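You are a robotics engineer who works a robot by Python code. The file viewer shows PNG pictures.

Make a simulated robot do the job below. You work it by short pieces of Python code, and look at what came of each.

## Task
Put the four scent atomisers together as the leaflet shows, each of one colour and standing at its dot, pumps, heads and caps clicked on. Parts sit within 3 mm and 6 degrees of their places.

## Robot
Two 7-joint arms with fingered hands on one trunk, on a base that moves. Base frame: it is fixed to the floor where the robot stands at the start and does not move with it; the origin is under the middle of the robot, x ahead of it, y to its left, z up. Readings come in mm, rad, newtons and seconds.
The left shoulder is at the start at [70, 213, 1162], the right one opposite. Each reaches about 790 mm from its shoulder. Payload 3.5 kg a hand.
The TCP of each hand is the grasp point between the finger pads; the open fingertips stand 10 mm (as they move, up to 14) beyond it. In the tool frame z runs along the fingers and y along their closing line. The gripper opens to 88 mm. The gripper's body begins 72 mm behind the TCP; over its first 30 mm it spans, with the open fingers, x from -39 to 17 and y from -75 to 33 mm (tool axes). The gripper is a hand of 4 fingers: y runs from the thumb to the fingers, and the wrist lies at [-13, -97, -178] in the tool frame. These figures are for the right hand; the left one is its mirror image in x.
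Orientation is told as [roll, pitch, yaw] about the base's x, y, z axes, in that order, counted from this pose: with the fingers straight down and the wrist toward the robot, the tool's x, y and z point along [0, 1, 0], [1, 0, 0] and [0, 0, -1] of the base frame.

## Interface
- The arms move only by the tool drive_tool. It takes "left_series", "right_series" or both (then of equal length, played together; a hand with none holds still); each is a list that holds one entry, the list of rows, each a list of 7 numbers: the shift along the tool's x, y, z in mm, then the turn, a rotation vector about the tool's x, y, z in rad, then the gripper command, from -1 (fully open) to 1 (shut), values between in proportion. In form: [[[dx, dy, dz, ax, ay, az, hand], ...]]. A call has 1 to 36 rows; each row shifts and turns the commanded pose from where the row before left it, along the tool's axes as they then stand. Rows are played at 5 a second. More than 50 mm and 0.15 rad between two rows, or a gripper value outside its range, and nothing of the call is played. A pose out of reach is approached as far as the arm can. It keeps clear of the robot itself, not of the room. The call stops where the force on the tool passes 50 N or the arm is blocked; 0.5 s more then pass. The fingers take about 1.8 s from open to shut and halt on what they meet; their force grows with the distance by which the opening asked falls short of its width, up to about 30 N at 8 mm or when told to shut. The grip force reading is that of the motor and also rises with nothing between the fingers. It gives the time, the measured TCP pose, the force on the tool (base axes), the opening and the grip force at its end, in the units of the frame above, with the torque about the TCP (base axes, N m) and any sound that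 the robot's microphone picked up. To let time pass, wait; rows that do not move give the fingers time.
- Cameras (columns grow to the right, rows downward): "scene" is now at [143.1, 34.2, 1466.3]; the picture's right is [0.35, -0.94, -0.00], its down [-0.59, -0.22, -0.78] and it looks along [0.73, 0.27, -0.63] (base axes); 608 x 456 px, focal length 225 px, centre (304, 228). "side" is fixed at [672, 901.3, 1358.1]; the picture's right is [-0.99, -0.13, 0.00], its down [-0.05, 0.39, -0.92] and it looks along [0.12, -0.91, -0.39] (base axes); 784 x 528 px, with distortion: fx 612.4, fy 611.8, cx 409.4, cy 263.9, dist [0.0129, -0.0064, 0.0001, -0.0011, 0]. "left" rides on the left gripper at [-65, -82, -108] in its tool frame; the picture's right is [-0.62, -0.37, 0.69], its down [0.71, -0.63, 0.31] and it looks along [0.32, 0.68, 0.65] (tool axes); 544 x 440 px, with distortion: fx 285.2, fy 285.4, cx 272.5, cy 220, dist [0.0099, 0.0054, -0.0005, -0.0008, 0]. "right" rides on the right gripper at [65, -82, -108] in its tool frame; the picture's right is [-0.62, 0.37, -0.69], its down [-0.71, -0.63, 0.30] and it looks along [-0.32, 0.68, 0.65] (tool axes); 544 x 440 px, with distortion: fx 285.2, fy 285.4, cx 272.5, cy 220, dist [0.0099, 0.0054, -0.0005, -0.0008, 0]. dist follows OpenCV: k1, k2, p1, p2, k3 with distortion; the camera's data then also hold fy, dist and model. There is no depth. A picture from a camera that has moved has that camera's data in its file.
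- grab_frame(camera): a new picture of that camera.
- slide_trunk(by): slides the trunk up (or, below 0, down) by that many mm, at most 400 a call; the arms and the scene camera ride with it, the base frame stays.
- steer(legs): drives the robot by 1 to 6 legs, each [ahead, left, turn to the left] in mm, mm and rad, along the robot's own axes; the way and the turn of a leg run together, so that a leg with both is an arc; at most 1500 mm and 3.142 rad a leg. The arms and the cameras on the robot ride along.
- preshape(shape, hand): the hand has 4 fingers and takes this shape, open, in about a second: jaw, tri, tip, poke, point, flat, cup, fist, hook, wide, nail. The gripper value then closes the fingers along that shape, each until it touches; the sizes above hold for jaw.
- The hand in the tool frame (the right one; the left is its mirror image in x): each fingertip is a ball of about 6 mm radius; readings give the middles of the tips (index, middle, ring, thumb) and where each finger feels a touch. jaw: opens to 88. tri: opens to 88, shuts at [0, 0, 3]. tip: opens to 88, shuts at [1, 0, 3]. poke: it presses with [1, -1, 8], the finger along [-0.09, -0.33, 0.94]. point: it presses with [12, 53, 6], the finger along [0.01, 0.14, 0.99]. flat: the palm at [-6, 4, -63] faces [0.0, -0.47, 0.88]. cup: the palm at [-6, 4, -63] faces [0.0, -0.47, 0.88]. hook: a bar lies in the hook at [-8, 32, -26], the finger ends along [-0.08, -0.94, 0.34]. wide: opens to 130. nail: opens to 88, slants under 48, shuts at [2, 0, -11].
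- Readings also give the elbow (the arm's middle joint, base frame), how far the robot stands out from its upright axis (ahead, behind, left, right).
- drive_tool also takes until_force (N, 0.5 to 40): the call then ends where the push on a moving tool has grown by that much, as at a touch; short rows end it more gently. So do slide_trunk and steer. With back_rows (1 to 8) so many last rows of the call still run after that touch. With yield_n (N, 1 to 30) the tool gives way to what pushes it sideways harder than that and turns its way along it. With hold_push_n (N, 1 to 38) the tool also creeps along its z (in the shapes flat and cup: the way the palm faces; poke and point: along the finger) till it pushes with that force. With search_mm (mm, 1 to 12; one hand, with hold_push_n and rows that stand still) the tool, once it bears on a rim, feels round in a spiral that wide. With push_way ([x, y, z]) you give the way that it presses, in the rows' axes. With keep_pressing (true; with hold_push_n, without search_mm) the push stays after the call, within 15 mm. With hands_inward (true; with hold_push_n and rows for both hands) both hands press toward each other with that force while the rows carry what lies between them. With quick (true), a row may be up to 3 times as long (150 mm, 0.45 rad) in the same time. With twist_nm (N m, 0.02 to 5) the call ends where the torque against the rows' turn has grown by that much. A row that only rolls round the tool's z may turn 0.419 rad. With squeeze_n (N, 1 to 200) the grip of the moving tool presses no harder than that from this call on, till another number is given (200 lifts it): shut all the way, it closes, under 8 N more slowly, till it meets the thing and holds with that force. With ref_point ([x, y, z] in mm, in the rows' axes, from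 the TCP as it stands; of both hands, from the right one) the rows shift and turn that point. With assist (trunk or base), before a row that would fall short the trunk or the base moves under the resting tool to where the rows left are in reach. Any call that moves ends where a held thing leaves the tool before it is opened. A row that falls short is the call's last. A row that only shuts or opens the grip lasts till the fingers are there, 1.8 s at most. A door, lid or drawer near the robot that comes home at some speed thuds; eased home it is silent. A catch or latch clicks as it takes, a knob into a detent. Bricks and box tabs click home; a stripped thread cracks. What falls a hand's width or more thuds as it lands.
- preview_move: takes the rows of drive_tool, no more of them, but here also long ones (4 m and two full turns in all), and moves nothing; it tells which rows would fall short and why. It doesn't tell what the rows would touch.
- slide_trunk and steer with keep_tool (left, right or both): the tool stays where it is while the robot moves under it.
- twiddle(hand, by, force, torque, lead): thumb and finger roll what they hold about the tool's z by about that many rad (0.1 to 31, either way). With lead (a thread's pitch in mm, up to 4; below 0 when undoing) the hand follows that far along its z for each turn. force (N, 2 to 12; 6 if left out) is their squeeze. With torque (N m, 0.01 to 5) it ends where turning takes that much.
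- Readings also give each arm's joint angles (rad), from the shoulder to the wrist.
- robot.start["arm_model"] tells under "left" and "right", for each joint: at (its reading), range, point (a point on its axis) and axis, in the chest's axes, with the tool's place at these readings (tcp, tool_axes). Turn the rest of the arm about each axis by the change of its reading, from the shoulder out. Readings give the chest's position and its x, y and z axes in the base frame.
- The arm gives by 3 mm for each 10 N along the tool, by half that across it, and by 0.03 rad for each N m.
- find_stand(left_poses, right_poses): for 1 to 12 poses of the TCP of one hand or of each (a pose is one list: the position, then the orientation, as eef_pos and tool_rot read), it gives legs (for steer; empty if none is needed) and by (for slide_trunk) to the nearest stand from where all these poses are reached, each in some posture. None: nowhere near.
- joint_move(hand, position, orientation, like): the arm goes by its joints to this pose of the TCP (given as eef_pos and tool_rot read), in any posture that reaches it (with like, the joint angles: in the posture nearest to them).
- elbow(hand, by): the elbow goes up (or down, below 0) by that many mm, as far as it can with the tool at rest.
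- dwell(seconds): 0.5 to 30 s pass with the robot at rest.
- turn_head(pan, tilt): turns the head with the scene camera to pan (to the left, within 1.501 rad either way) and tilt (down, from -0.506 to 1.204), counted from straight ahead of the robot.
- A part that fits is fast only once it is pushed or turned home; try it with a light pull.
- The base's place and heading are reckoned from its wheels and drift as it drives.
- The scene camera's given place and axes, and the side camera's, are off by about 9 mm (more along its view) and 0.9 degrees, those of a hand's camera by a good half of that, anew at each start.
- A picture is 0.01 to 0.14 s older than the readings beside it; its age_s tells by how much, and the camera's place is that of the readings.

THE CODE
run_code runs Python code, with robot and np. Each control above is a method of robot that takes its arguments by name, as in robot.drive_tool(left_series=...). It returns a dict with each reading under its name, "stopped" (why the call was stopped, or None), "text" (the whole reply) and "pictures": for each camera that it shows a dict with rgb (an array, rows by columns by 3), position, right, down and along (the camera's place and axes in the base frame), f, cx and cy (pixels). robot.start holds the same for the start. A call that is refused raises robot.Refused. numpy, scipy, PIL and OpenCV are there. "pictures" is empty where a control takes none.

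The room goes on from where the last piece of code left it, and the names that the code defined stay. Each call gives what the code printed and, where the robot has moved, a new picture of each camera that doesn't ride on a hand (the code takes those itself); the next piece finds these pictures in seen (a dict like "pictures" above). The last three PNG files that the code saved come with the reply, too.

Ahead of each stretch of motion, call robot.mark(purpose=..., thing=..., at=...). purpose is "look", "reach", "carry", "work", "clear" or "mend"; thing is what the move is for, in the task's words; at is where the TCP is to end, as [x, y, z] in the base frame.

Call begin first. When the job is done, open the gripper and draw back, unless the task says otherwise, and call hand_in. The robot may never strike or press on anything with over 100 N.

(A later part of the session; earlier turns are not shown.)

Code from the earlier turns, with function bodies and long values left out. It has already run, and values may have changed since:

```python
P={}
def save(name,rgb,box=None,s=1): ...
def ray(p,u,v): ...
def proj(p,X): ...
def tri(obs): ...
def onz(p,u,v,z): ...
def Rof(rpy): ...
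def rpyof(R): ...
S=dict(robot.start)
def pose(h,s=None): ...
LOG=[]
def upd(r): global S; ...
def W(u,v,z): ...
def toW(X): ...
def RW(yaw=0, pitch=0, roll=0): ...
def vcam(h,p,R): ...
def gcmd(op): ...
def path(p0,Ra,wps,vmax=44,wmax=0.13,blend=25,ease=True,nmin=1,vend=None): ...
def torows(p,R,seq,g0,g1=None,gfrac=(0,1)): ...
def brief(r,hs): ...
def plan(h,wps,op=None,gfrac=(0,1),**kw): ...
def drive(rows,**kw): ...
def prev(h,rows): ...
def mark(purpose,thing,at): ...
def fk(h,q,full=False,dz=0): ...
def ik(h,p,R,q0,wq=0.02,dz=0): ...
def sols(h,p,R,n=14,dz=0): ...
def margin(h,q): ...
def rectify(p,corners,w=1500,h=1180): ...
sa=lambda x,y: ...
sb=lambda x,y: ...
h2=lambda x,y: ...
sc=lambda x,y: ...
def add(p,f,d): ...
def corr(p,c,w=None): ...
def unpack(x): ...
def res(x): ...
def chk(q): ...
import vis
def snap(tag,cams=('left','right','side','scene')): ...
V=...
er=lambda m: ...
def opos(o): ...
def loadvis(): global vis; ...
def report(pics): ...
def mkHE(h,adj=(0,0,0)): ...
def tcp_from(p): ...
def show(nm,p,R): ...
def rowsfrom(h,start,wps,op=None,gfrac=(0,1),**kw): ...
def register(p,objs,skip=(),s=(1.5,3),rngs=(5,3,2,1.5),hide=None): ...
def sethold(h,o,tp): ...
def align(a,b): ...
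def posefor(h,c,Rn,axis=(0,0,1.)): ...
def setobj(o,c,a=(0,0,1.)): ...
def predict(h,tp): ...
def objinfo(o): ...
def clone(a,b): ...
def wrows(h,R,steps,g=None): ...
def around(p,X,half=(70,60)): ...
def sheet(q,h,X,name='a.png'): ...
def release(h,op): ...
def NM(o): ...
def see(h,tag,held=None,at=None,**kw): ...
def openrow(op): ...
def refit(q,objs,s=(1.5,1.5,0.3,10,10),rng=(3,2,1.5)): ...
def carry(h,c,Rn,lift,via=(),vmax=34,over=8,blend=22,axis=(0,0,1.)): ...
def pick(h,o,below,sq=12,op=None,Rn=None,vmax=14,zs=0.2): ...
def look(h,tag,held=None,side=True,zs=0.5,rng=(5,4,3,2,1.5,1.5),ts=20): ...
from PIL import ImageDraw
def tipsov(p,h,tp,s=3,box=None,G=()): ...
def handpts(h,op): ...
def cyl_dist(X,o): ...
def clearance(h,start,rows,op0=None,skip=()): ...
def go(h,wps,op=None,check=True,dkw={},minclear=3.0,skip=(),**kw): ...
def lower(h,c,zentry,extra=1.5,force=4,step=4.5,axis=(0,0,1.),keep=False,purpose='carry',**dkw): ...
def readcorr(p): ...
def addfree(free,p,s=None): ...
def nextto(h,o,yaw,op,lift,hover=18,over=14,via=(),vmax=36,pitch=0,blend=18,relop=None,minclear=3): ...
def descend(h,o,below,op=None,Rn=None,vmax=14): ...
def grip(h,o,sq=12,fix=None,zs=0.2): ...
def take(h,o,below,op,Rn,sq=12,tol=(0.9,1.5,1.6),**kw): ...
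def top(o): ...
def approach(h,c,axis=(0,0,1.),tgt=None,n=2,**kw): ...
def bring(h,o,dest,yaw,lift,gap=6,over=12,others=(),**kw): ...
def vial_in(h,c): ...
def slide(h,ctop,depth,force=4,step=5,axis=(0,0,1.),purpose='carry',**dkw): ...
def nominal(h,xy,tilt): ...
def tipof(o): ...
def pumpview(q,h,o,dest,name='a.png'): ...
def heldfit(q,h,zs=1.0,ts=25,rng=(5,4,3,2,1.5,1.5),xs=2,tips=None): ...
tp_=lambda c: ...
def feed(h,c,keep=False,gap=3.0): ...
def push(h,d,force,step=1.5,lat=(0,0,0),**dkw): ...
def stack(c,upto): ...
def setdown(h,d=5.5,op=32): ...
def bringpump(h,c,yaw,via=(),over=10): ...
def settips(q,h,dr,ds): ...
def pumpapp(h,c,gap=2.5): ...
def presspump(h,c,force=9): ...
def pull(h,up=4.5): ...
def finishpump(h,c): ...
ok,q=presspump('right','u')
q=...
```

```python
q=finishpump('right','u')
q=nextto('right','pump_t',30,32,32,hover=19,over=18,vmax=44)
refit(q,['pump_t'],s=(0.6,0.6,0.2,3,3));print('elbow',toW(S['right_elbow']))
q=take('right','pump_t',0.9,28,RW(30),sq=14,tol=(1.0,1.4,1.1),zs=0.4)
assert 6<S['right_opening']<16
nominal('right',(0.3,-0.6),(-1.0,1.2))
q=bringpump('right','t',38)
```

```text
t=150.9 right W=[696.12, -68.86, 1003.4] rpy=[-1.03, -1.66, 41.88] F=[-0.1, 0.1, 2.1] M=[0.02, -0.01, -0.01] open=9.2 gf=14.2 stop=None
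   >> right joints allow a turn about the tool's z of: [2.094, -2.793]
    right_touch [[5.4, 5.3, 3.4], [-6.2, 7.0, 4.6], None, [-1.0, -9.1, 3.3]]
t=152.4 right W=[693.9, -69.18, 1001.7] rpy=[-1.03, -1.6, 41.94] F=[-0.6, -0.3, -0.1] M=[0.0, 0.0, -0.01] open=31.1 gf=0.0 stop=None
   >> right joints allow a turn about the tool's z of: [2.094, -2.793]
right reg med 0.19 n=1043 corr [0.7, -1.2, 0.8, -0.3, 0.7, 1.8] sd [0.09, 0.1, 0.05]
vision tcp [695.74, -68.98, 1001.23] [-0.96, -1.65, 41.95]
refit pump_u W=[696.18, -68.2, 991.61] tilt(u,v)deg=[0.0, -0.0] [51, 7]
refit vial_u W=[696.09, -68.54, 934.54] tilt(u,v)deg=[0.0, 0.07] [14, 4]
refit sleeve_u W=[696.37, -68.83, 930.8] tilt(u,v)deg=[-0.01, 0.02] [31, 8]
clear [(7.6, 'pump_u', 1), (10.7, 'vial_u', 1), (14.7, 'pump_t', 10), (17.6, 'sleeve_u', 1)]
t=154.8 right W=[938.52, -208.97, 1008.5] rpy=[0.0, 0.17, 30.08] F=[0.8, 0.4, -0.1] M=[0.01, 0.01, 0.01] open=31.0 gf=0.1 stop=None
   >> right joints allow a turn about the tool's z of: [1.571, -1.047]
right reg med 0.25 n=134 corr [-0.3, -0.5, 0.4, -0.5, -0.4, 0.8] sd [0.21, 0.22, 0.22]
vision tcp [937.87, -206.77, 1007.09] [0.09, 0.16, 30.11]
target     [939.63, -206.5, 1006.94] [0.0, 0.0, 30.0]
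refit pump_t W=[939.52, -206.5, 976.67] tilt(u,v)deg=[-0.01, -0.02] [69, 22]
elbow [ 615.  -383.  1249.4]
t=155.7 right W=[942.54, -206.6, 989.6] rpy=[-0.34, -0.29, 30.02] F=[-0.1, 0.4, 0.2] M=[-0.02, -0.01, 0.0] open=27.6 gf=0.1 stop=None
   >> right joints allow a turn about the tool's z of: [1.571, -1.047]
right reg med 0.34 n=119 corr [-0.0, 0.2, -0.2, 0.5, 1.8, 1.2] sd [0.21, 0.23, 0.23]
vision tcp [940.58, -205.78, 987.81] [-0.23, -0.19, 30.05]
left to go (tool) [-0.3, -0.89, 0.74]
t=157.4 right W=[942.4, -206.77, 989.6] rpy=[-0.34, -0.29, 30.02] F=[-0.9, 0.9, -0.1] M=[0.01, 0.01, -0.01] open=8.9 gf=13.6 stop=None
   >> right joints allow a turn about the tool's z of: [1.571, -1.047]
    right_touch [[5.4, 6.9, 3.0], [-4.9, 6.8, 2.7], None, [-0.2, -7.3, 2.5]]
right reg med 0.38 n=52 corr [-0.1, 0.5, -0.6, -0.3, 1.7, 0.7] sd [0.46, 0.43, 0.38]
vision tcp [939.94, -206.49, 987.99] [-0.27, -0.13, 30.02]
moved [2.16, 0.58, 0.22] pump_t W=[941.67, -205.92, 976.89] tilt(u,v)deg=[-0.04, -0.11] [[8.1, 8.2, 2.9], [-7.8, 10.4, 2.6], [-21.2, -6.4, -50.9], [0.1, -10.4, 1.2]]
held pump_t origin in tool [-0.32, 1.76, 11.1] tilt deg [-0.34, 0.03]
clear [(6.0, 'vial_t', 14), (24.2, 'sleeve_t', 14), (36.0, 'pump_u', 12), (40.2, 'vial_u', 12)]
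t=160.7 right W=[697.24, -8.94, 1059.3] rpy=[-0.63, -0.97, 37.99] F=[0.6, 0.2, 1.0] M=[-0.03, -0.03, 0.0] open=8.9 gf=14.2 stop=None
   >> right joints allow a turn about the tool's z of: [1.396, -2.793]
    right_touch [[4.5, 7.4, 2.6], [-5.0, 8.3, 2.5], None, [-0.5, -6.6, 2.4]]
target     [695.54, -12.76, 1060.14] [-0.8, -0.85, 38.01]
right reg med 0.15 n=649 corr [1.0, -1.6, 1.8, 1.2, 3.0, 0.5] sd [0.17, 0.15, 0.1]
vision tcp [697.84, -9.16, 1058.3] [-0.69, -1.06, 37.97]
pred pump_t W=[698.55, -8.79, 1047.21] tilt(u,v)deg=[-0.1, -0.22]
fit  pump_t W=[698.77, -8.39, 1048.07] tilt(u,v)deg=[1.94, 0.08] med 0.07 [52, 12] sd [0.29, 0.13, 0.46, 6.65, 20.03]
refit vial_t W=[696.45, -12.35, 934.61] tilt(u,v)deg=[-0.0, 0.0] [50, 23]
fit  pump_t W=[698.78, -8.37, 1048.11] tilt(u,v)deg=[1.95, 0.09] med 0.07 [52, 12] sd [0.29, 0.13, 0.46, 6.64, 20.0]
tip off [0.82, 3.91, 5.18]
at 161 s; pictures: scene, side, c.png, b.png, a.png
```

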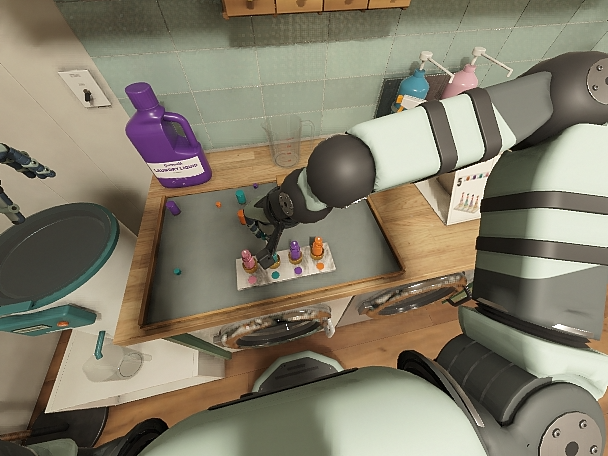

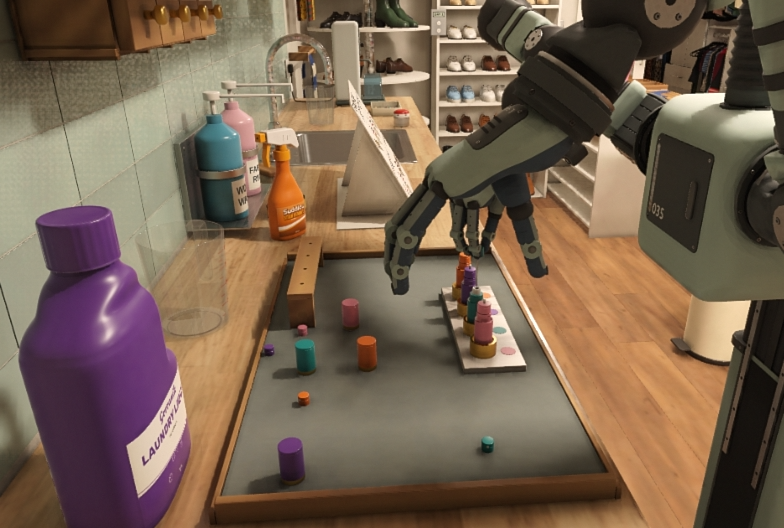

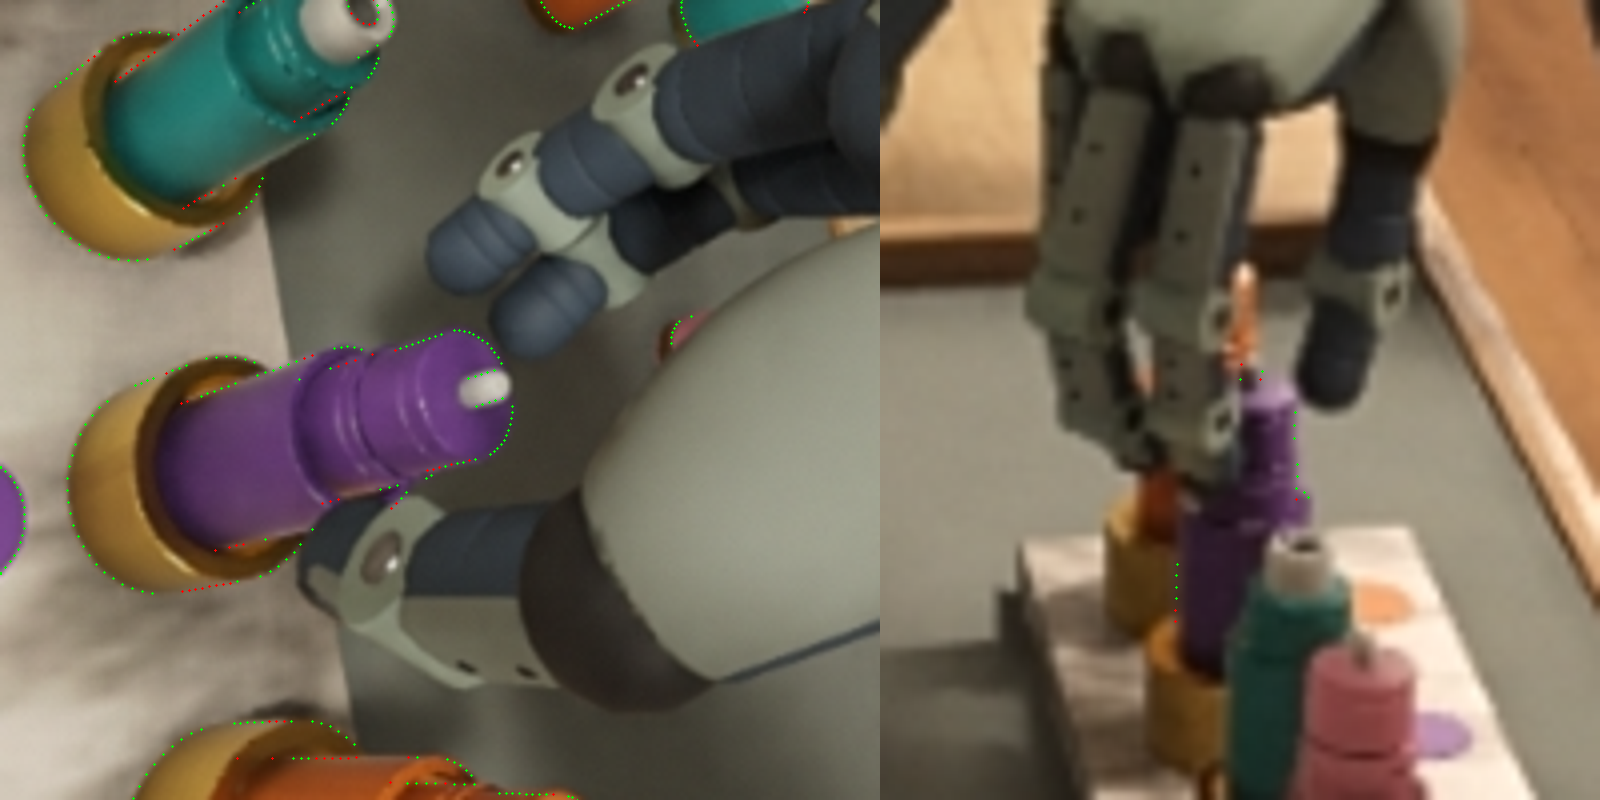

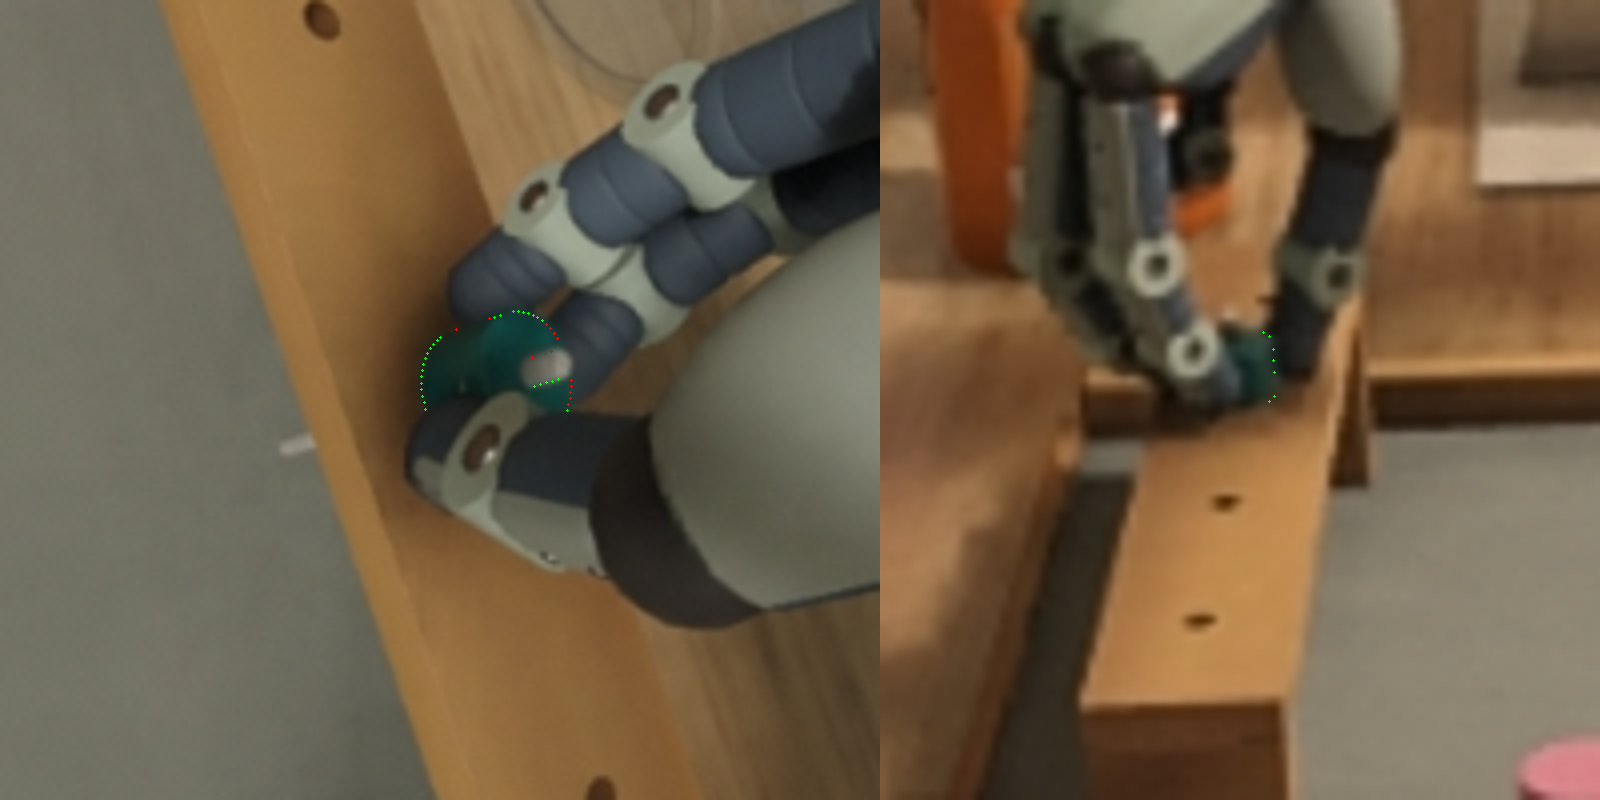

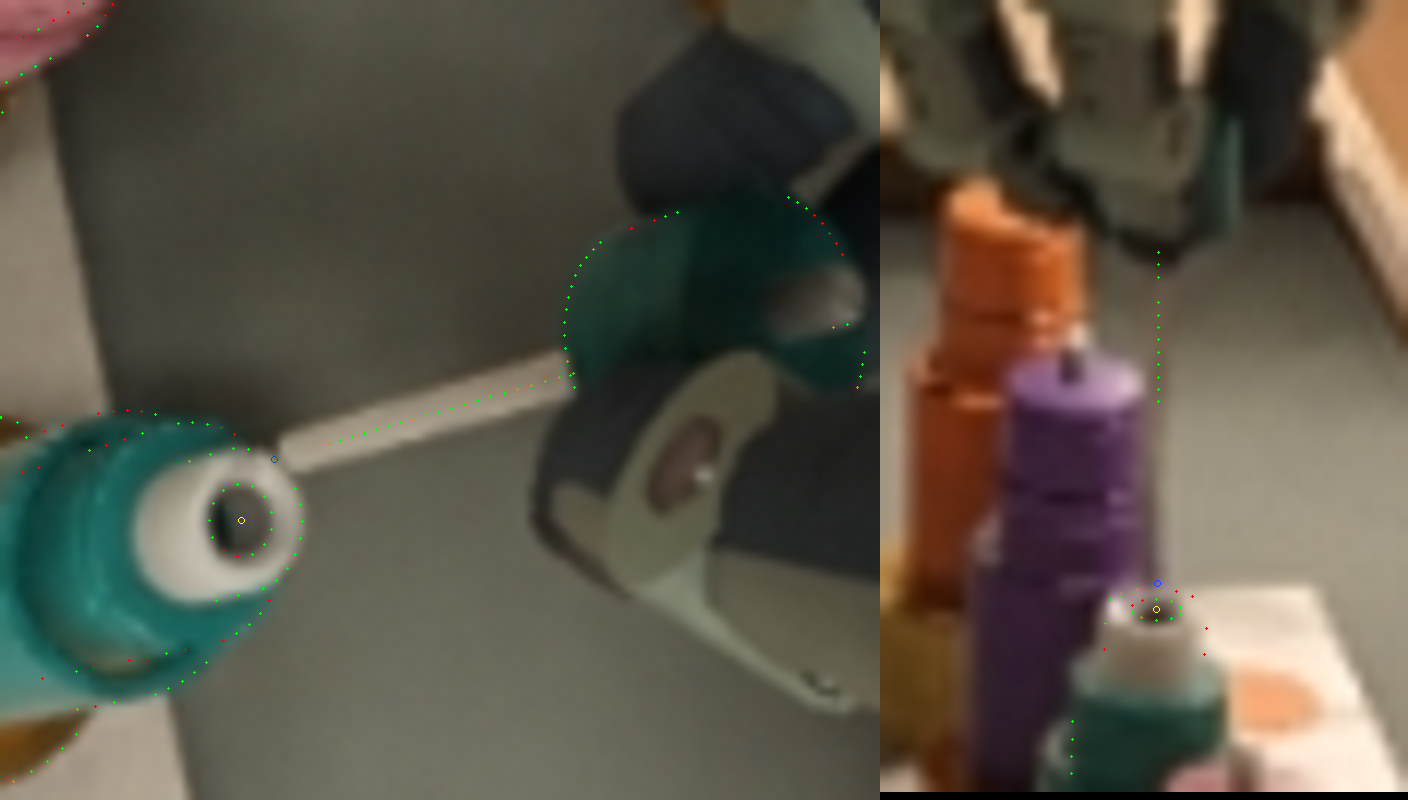

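```python
settips(q,'right',(15,-4),(-4,0))
q=pumpapp('right','t')
```

```text
fit  pump_t W=[698.71, -8.35, 1048.42] tilt(u,v)deg=[0.51, 0.1] med 0.10 [50, 12] sd [0.27, 0.13, 0.29, 4.28, 5.27]
tip off [1.86, 3.93, 5.46]
held pump_t origin in tool [0.22, 0.98, 9.93] tilt deg [-0.93, 1.52]
t=161.2 right W=[694.86, -15.88, 1058.2] rpy=[-1.15, -1.2, 37.99] F=[0.2, 0.5, -0.2] M=[0.01, 0.01, 0.02] open=8.9 gf=14.2 stop=None
   >> right joints allow a turn about the tool's z of: [1.396, -2.793]
    right_touch [[5.3, 6.9, 2.7], [-5.0, 7.8, 2.7], None, [-0.5, -7.2, 2.5]]
right reg med 0.17 n=668 corr [0.7, -0.9, 0.6, 0.2, 1.1, 0.9] sd [0.18, 0.15, 0.1]
vision tcp [695.18, -14.21, 1056.71] [-1.08, -1.31, 38.03]
pred pump_t W=[696.11, -13.44, 1046.8] tilt(u,v)deg=[0.07, 0.24]
fit  pump_t W=[696.0, -13.46, 1046.91] tilt(u,v)deg=[-0.12, 0.25] med 0.13 [59, 16] sd [0.2, 0.11, 0.27, 5.09, 12.85]
tip off [-0.39, -1.28, 3.85]
at 161 s; pictures: scene, side, a.png
```

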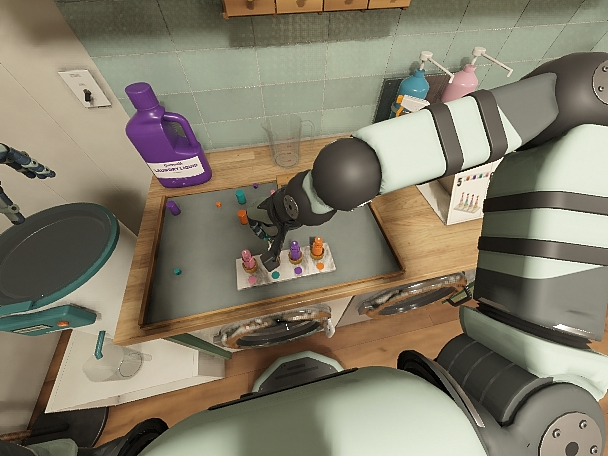

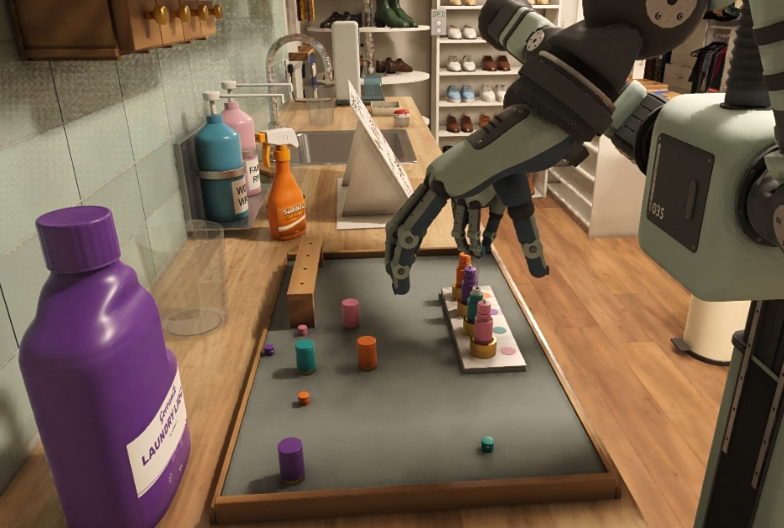

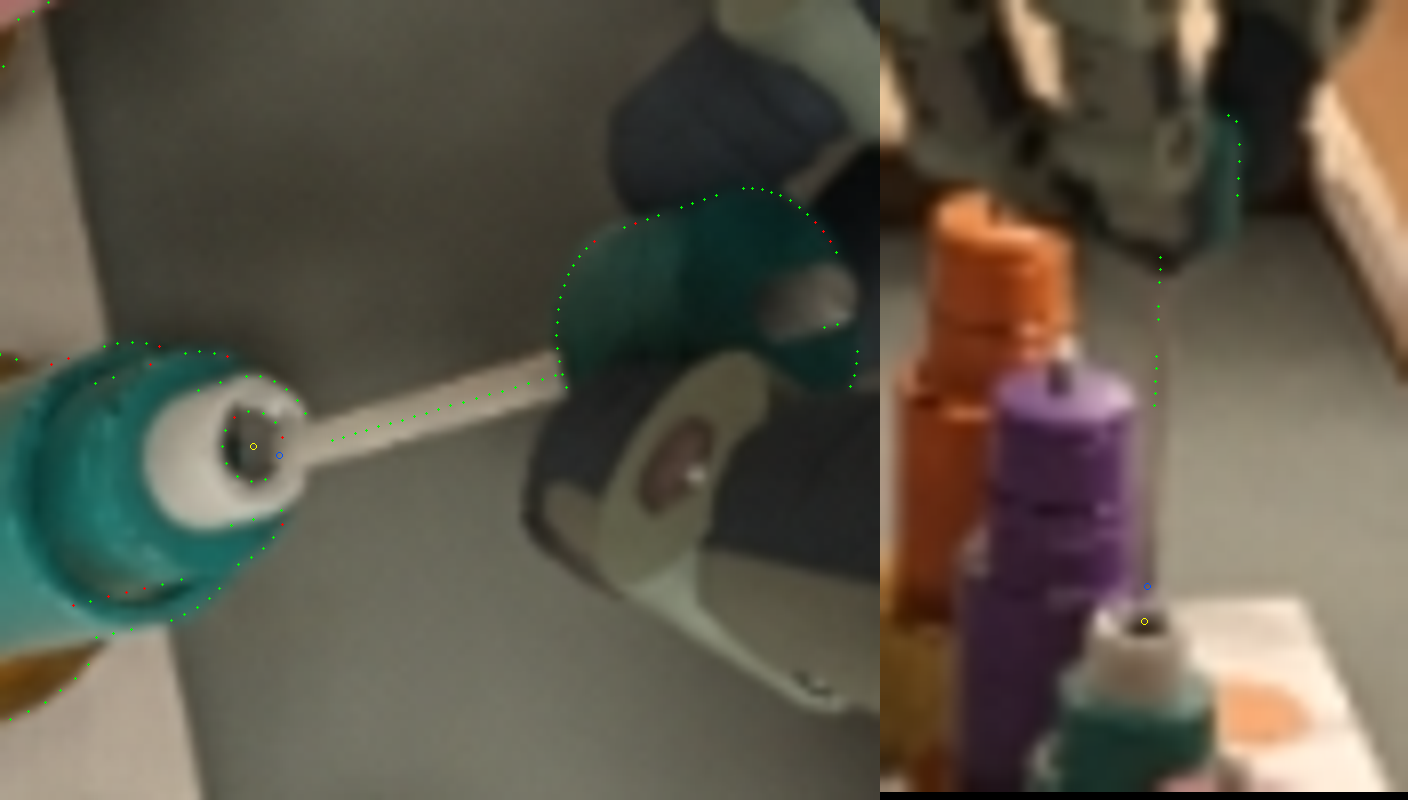

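```python
q=feed('right','t')
```

```text
held pump_t origin in tool [0.22, 0.98, 9.93] tilt deg [-0.93, 1.52]
t=163.8 right W=[695.29, -14.85, 1011.9] rpy=[-0.74, -1.49, 38.04] F=[0.3, 0.5, -0.2] M=[0.04, 0.04, -0.01] open=8.9 gf=13.8 stop=None
   >> right joints allow a turn about the tool's z of: [1.396, -2.793]
    right_touch [[5.4, 7.1, 2.9], [-4.5, 7.2, 3.5], None, [0.4, -7.5, 1.6]]
right reg med 0.19 n=686 corr [1.4, 0.6, 0.4, 0.2, 0.5, 1.1] sd [0.15, 0.12, 0.08]
vision tcp [695.47, -14.43, 1011.63] [-0.73, -1.58, 37.99]
pred pump_t W=[696.4, -13.59, 1001.73] tilt(u,v)deg=[0.07, -0.2]
fit  pump_t W=[696.31, -13.67, 1001.86] tilt(u,v)deg=[0.04, -0.21] med 0.20 [42, 3] sd [0.33, 0.18, 0.34, 9.22, 9.91]
refit vial_t W=[696.51, -12.57, 934.58] tilt(u,v)deg=[0.0, -0.01] [17, 11]
fit  pump_t W=[696.31, -13.68, 1001.85] tilt(u,v)deg=[0.04, -0.21] med 0.21 [42, 3] sd [0.33, 0.18, 0.34, 9.22, 9.91]
collar off [-0.21, -1.1, 3.42]
at 164 s; pictures: scene, side, a.png
```

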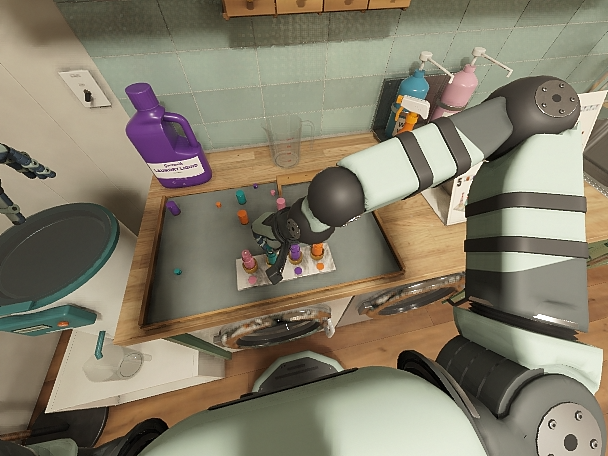

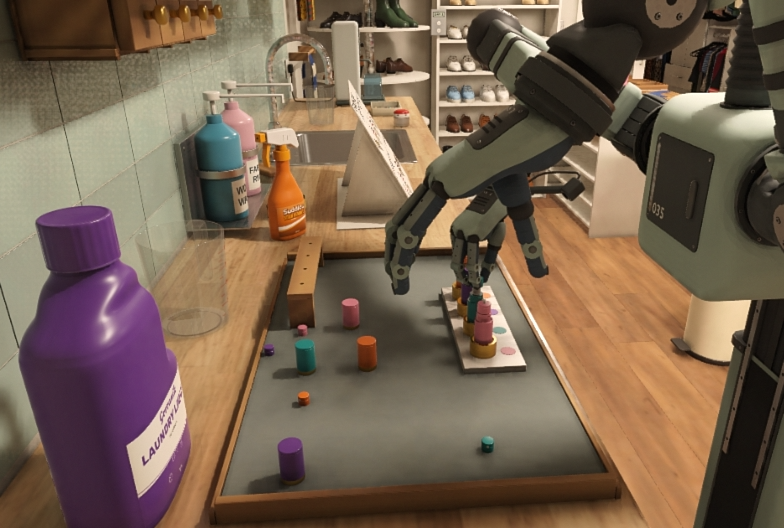

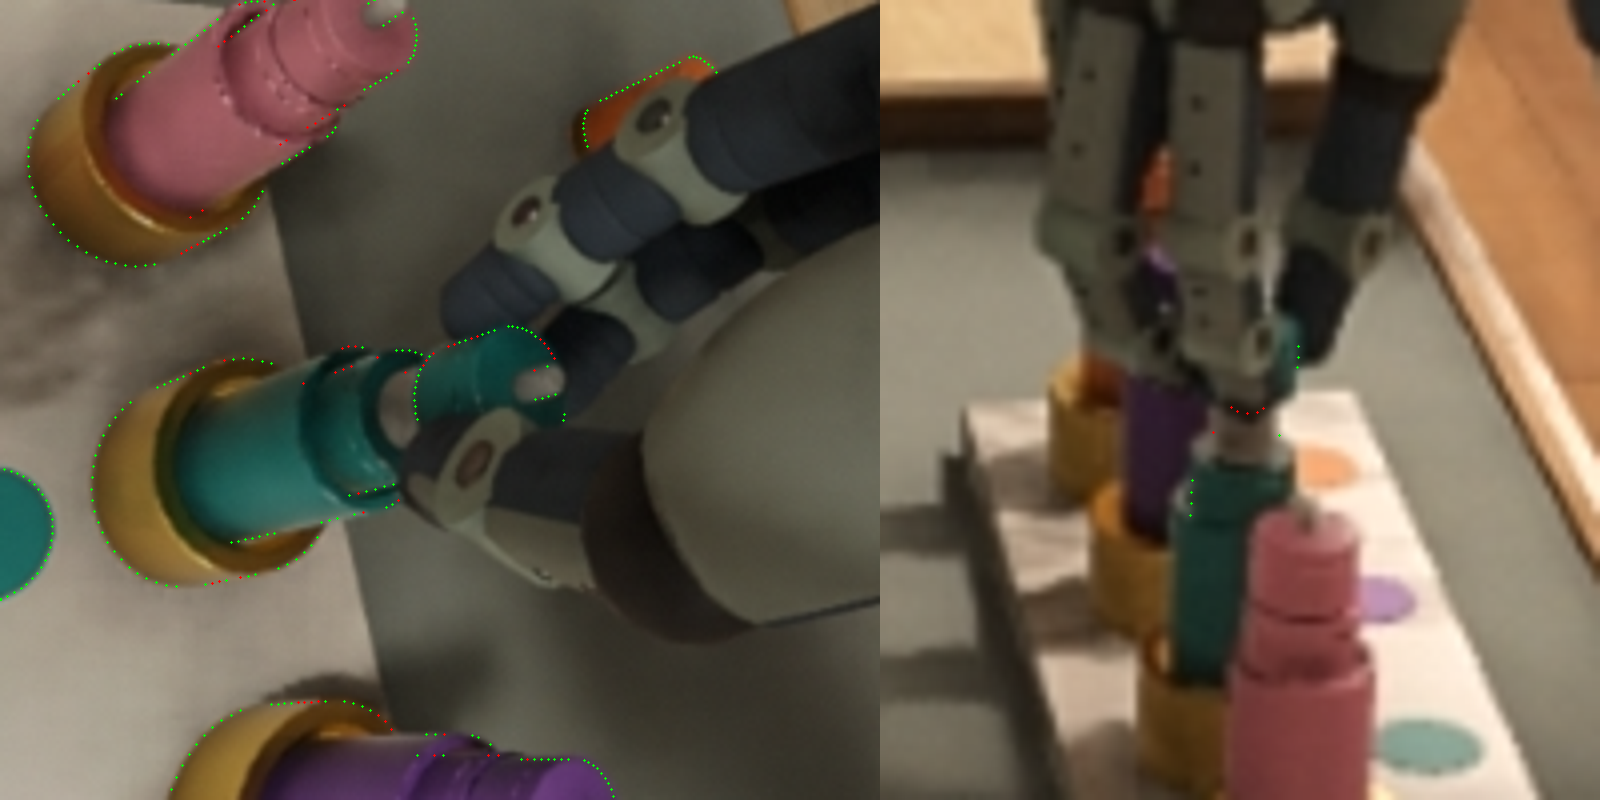

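```python
ok,q=presspump('right','t')
if ok: q=pull('right')
```

```text
t=165.6 right W=[696.18, -12.29, 1001.5] rpy=[-0.74, -1.83, 37.99] F=[0.2, -0.2, 5.2] M=[0.03, -0.01, -0.01] open=9.9 gf=14.2 stop=None
   >> right joints allow a turn about the tool's z of: [1.396, -2.793] | heard: snap
    right_touch [[6.0, 7.0, 2.8], [-3.5, 7.8, 3.9], None, [1.5, -8.0, 1.4]]
right reg med 0.18 n=676 corr [1.4, 0.1, 0.2, 0.2, -0.1, 1.2] sd [0.14, 0.11, 0.07]
vision tcp [696.52, -13.0, 1000.27] [-0.75, -1.91, 37.94]
pred pump_t W=[697.5, -12.12, 990.37] tilt(u,v)deg=[-0.2, -0.39]
fit  pump_t W=[697.07, -11.8, 991.19] tilt(u,v)deg=[-0.23, -0.39] med 0.21 [29, 4] sd [0.41, 0.18, 0.37, 9.32, 9.93]
collar over shoulder -0.008239031943148234
t=166.5 right W=[696.33, -13.45, 1005.6] rpy=[-0.74, -1.6, 38.16] F=[0.1, 0.0, -0.5] M=[-0.01, 0.02, -0.03] open=9.9 gf=14.1 stop=None
   >> right joints allow a turn about the tool's z of: [1.396, -2.793]
    right_touch [[5.6, 7.4, 2.6], [-5.6, 7.3, 2.3], None, [1.3, -7.8, 2.4]]
right reg med 0.18 n=689 corr [0.4, -0.3, 0.8, 0.2, -0.5, -0.2] sd [0.14, 0.11, 0.07]
vision tcp [696.28, -13.76, 1003.83] [-0.73, -1.64, 38.0]
pred pump_t W=[697.22, -12.91, 993.93] tilt(u,v)deg=[0.03, -0.24]
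fit  pump_t W=[696.61, -12.56, 994.3] tilt(u,v)deg=[-0.01, -0.28] med 0.22 [47, 1] sd [0.49, 0.21, 0.53, 9.15, 9.89]
at 166 s; pictures: scene, side, a.png, b.png
```

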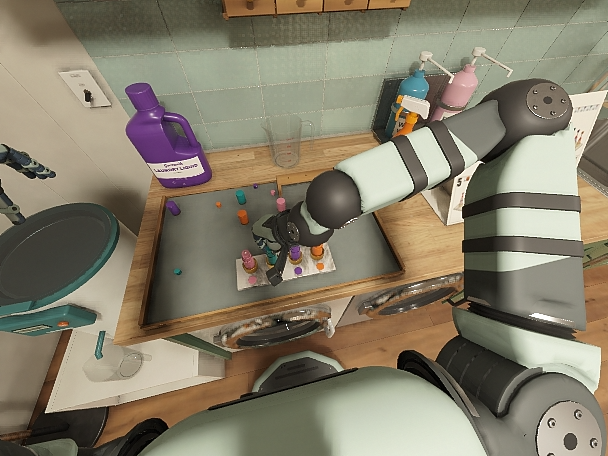

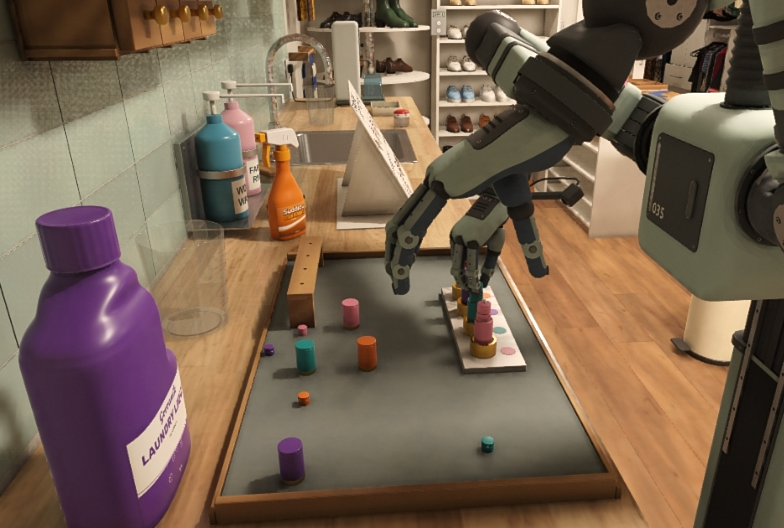

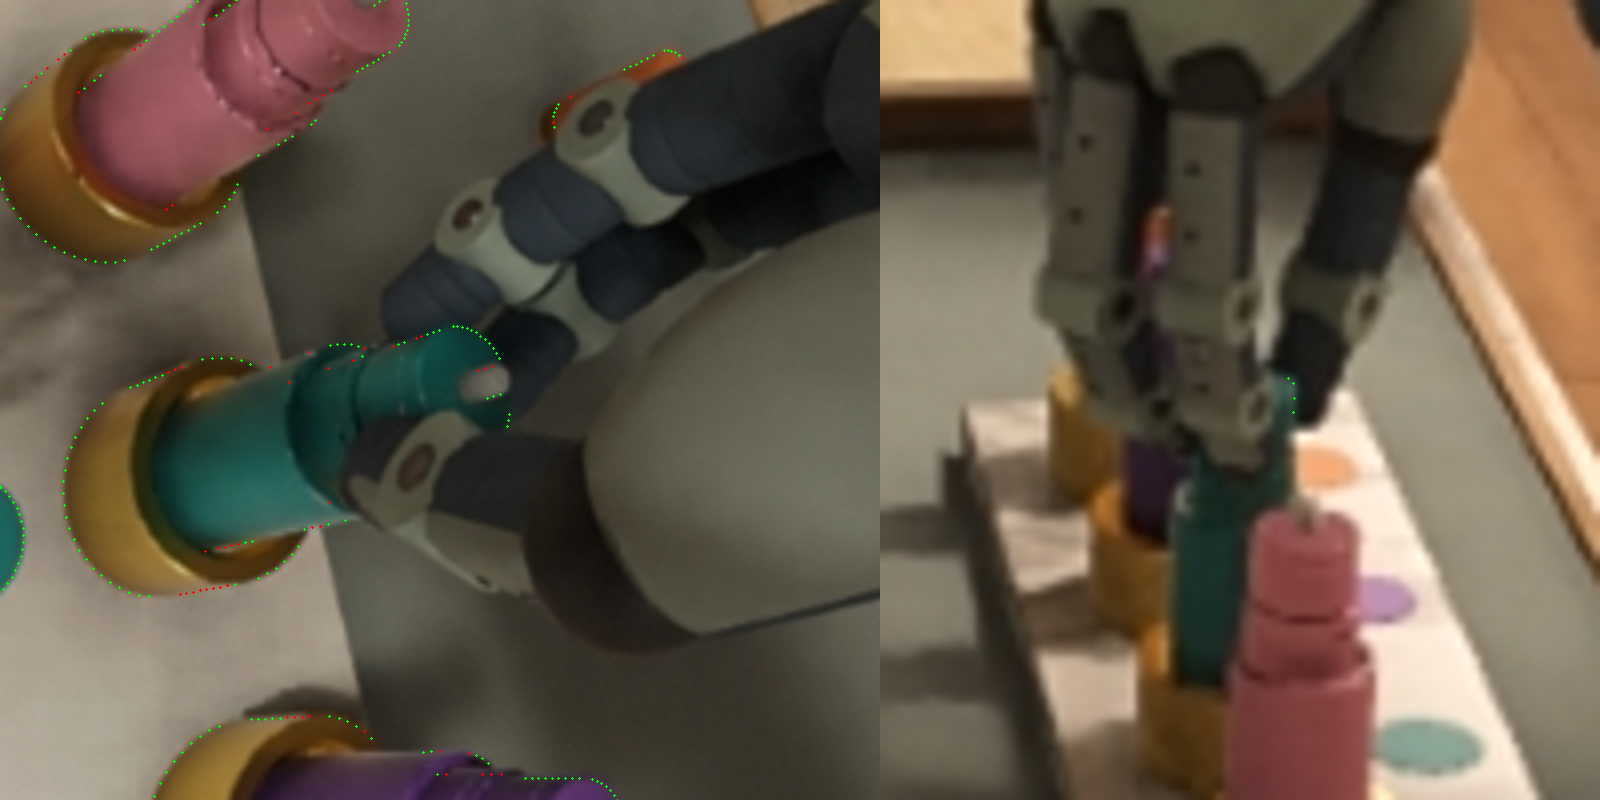

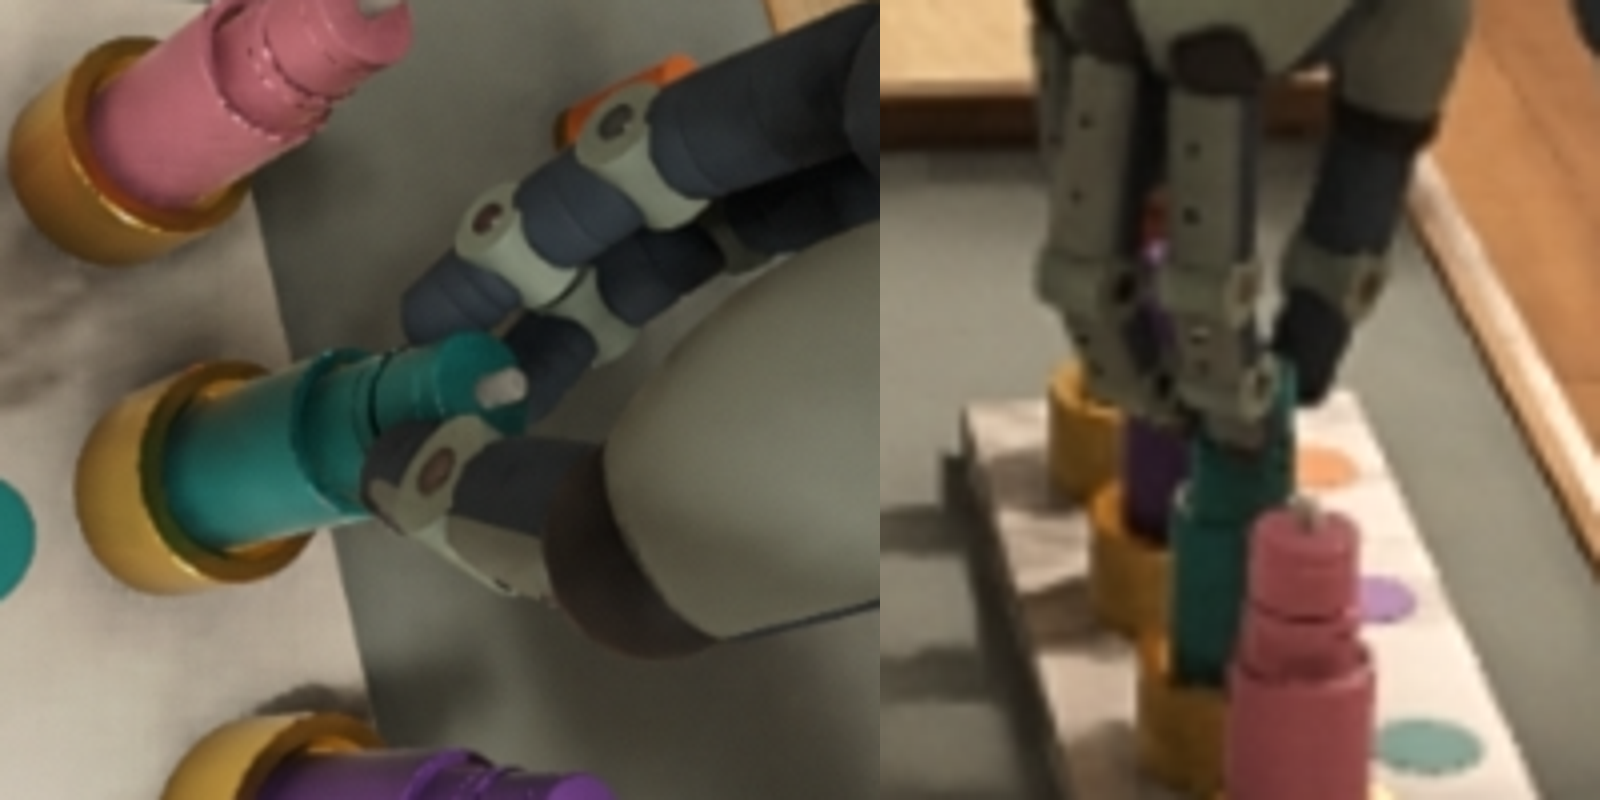

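```python
q=finishpump('right','t')
def getpic(tag,cam): return [p for p in LOG if p['tag']==tag and p['cam']==cam][-1]
def drawlines(p,segs,box,sc):
    im=vis.overlay(p,V,[],box,sc);d=ImageDraw.Draw(im);cp=vis.campose(p,V)
    for a,b,col in segs:
        uv=(vis.pj(p,cp,np.linspace(a,b,30))-box[:2]+.5)*sc
        for x,y in uv: d.point([x,y],fill=col);d.point([x+1,y],fill=col)
    return im
segs=[(W(u,-60,z),W(u,80,z),col) for u,z,col in((995,921,(255,0,0)),(1000,921,(255,255,0)),(1000,935,(0,255,0)),(1008,935,(0,128,255)))]
drawlines(getpic('hov_pump_p','right'),segs,(130,90,260,240),7).save('a.png')
drawlines(P['side'],segs,(235,305,325,385),12).save('b.png')
```

```text
t=167.2 right W=[696.66, -13.32, 1002.3] rpy=[-0.74, -1.72, 38.16] F=[0.2, 0.1, 2.4] M=[0.01, 0.02, -0.01] open=9.9 gf=13.8 stop=None
   >> right joints allow a turn about the tool's z of: [1.396, -2.793]
    right_touch [[6.2, 7.4, 3.0], [-3.9, 8.6, 3.5], None, [1.6, -7.8, 1.5]]
t=168.6 right W=[695.36, -13.64, 1000.7] rpy=[-0.74, -1.6, 38.16] F=[0.1, 0.4, 0.0] M=[0.0, 0.01, -0.01] open=32.5 gf=0.0 stop=None
   >> right joints allow a turn about the tool's z of: [1.396, -2.793]
right reg med 0.19 n=722 corr [0.1, -0.9, 0.9, 0.8, 0.8, 0.9] sd [0.13, 0.1, 0.07]
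vision tcp [695.87, -13.16, 999.83] [-0.73, -1.63, 37.98]
refit pump_t W=[696.59, -12.81, 991.24] tilt(u,v)deg=[-0.0, -0.0] [49, 2]
refit vial_t W=[696.46, -12.42, 934.58] tilt(u,v)deg=[-0.0, -0.0] [12, 0]
refit sleeve_t W=[696.32, -12.41, 931.03] tilt(u,v)deg=[-0.0, -0.05] [17, 11]
at 169 s; pictures: scene, side, c.png, a.png, b.png
```

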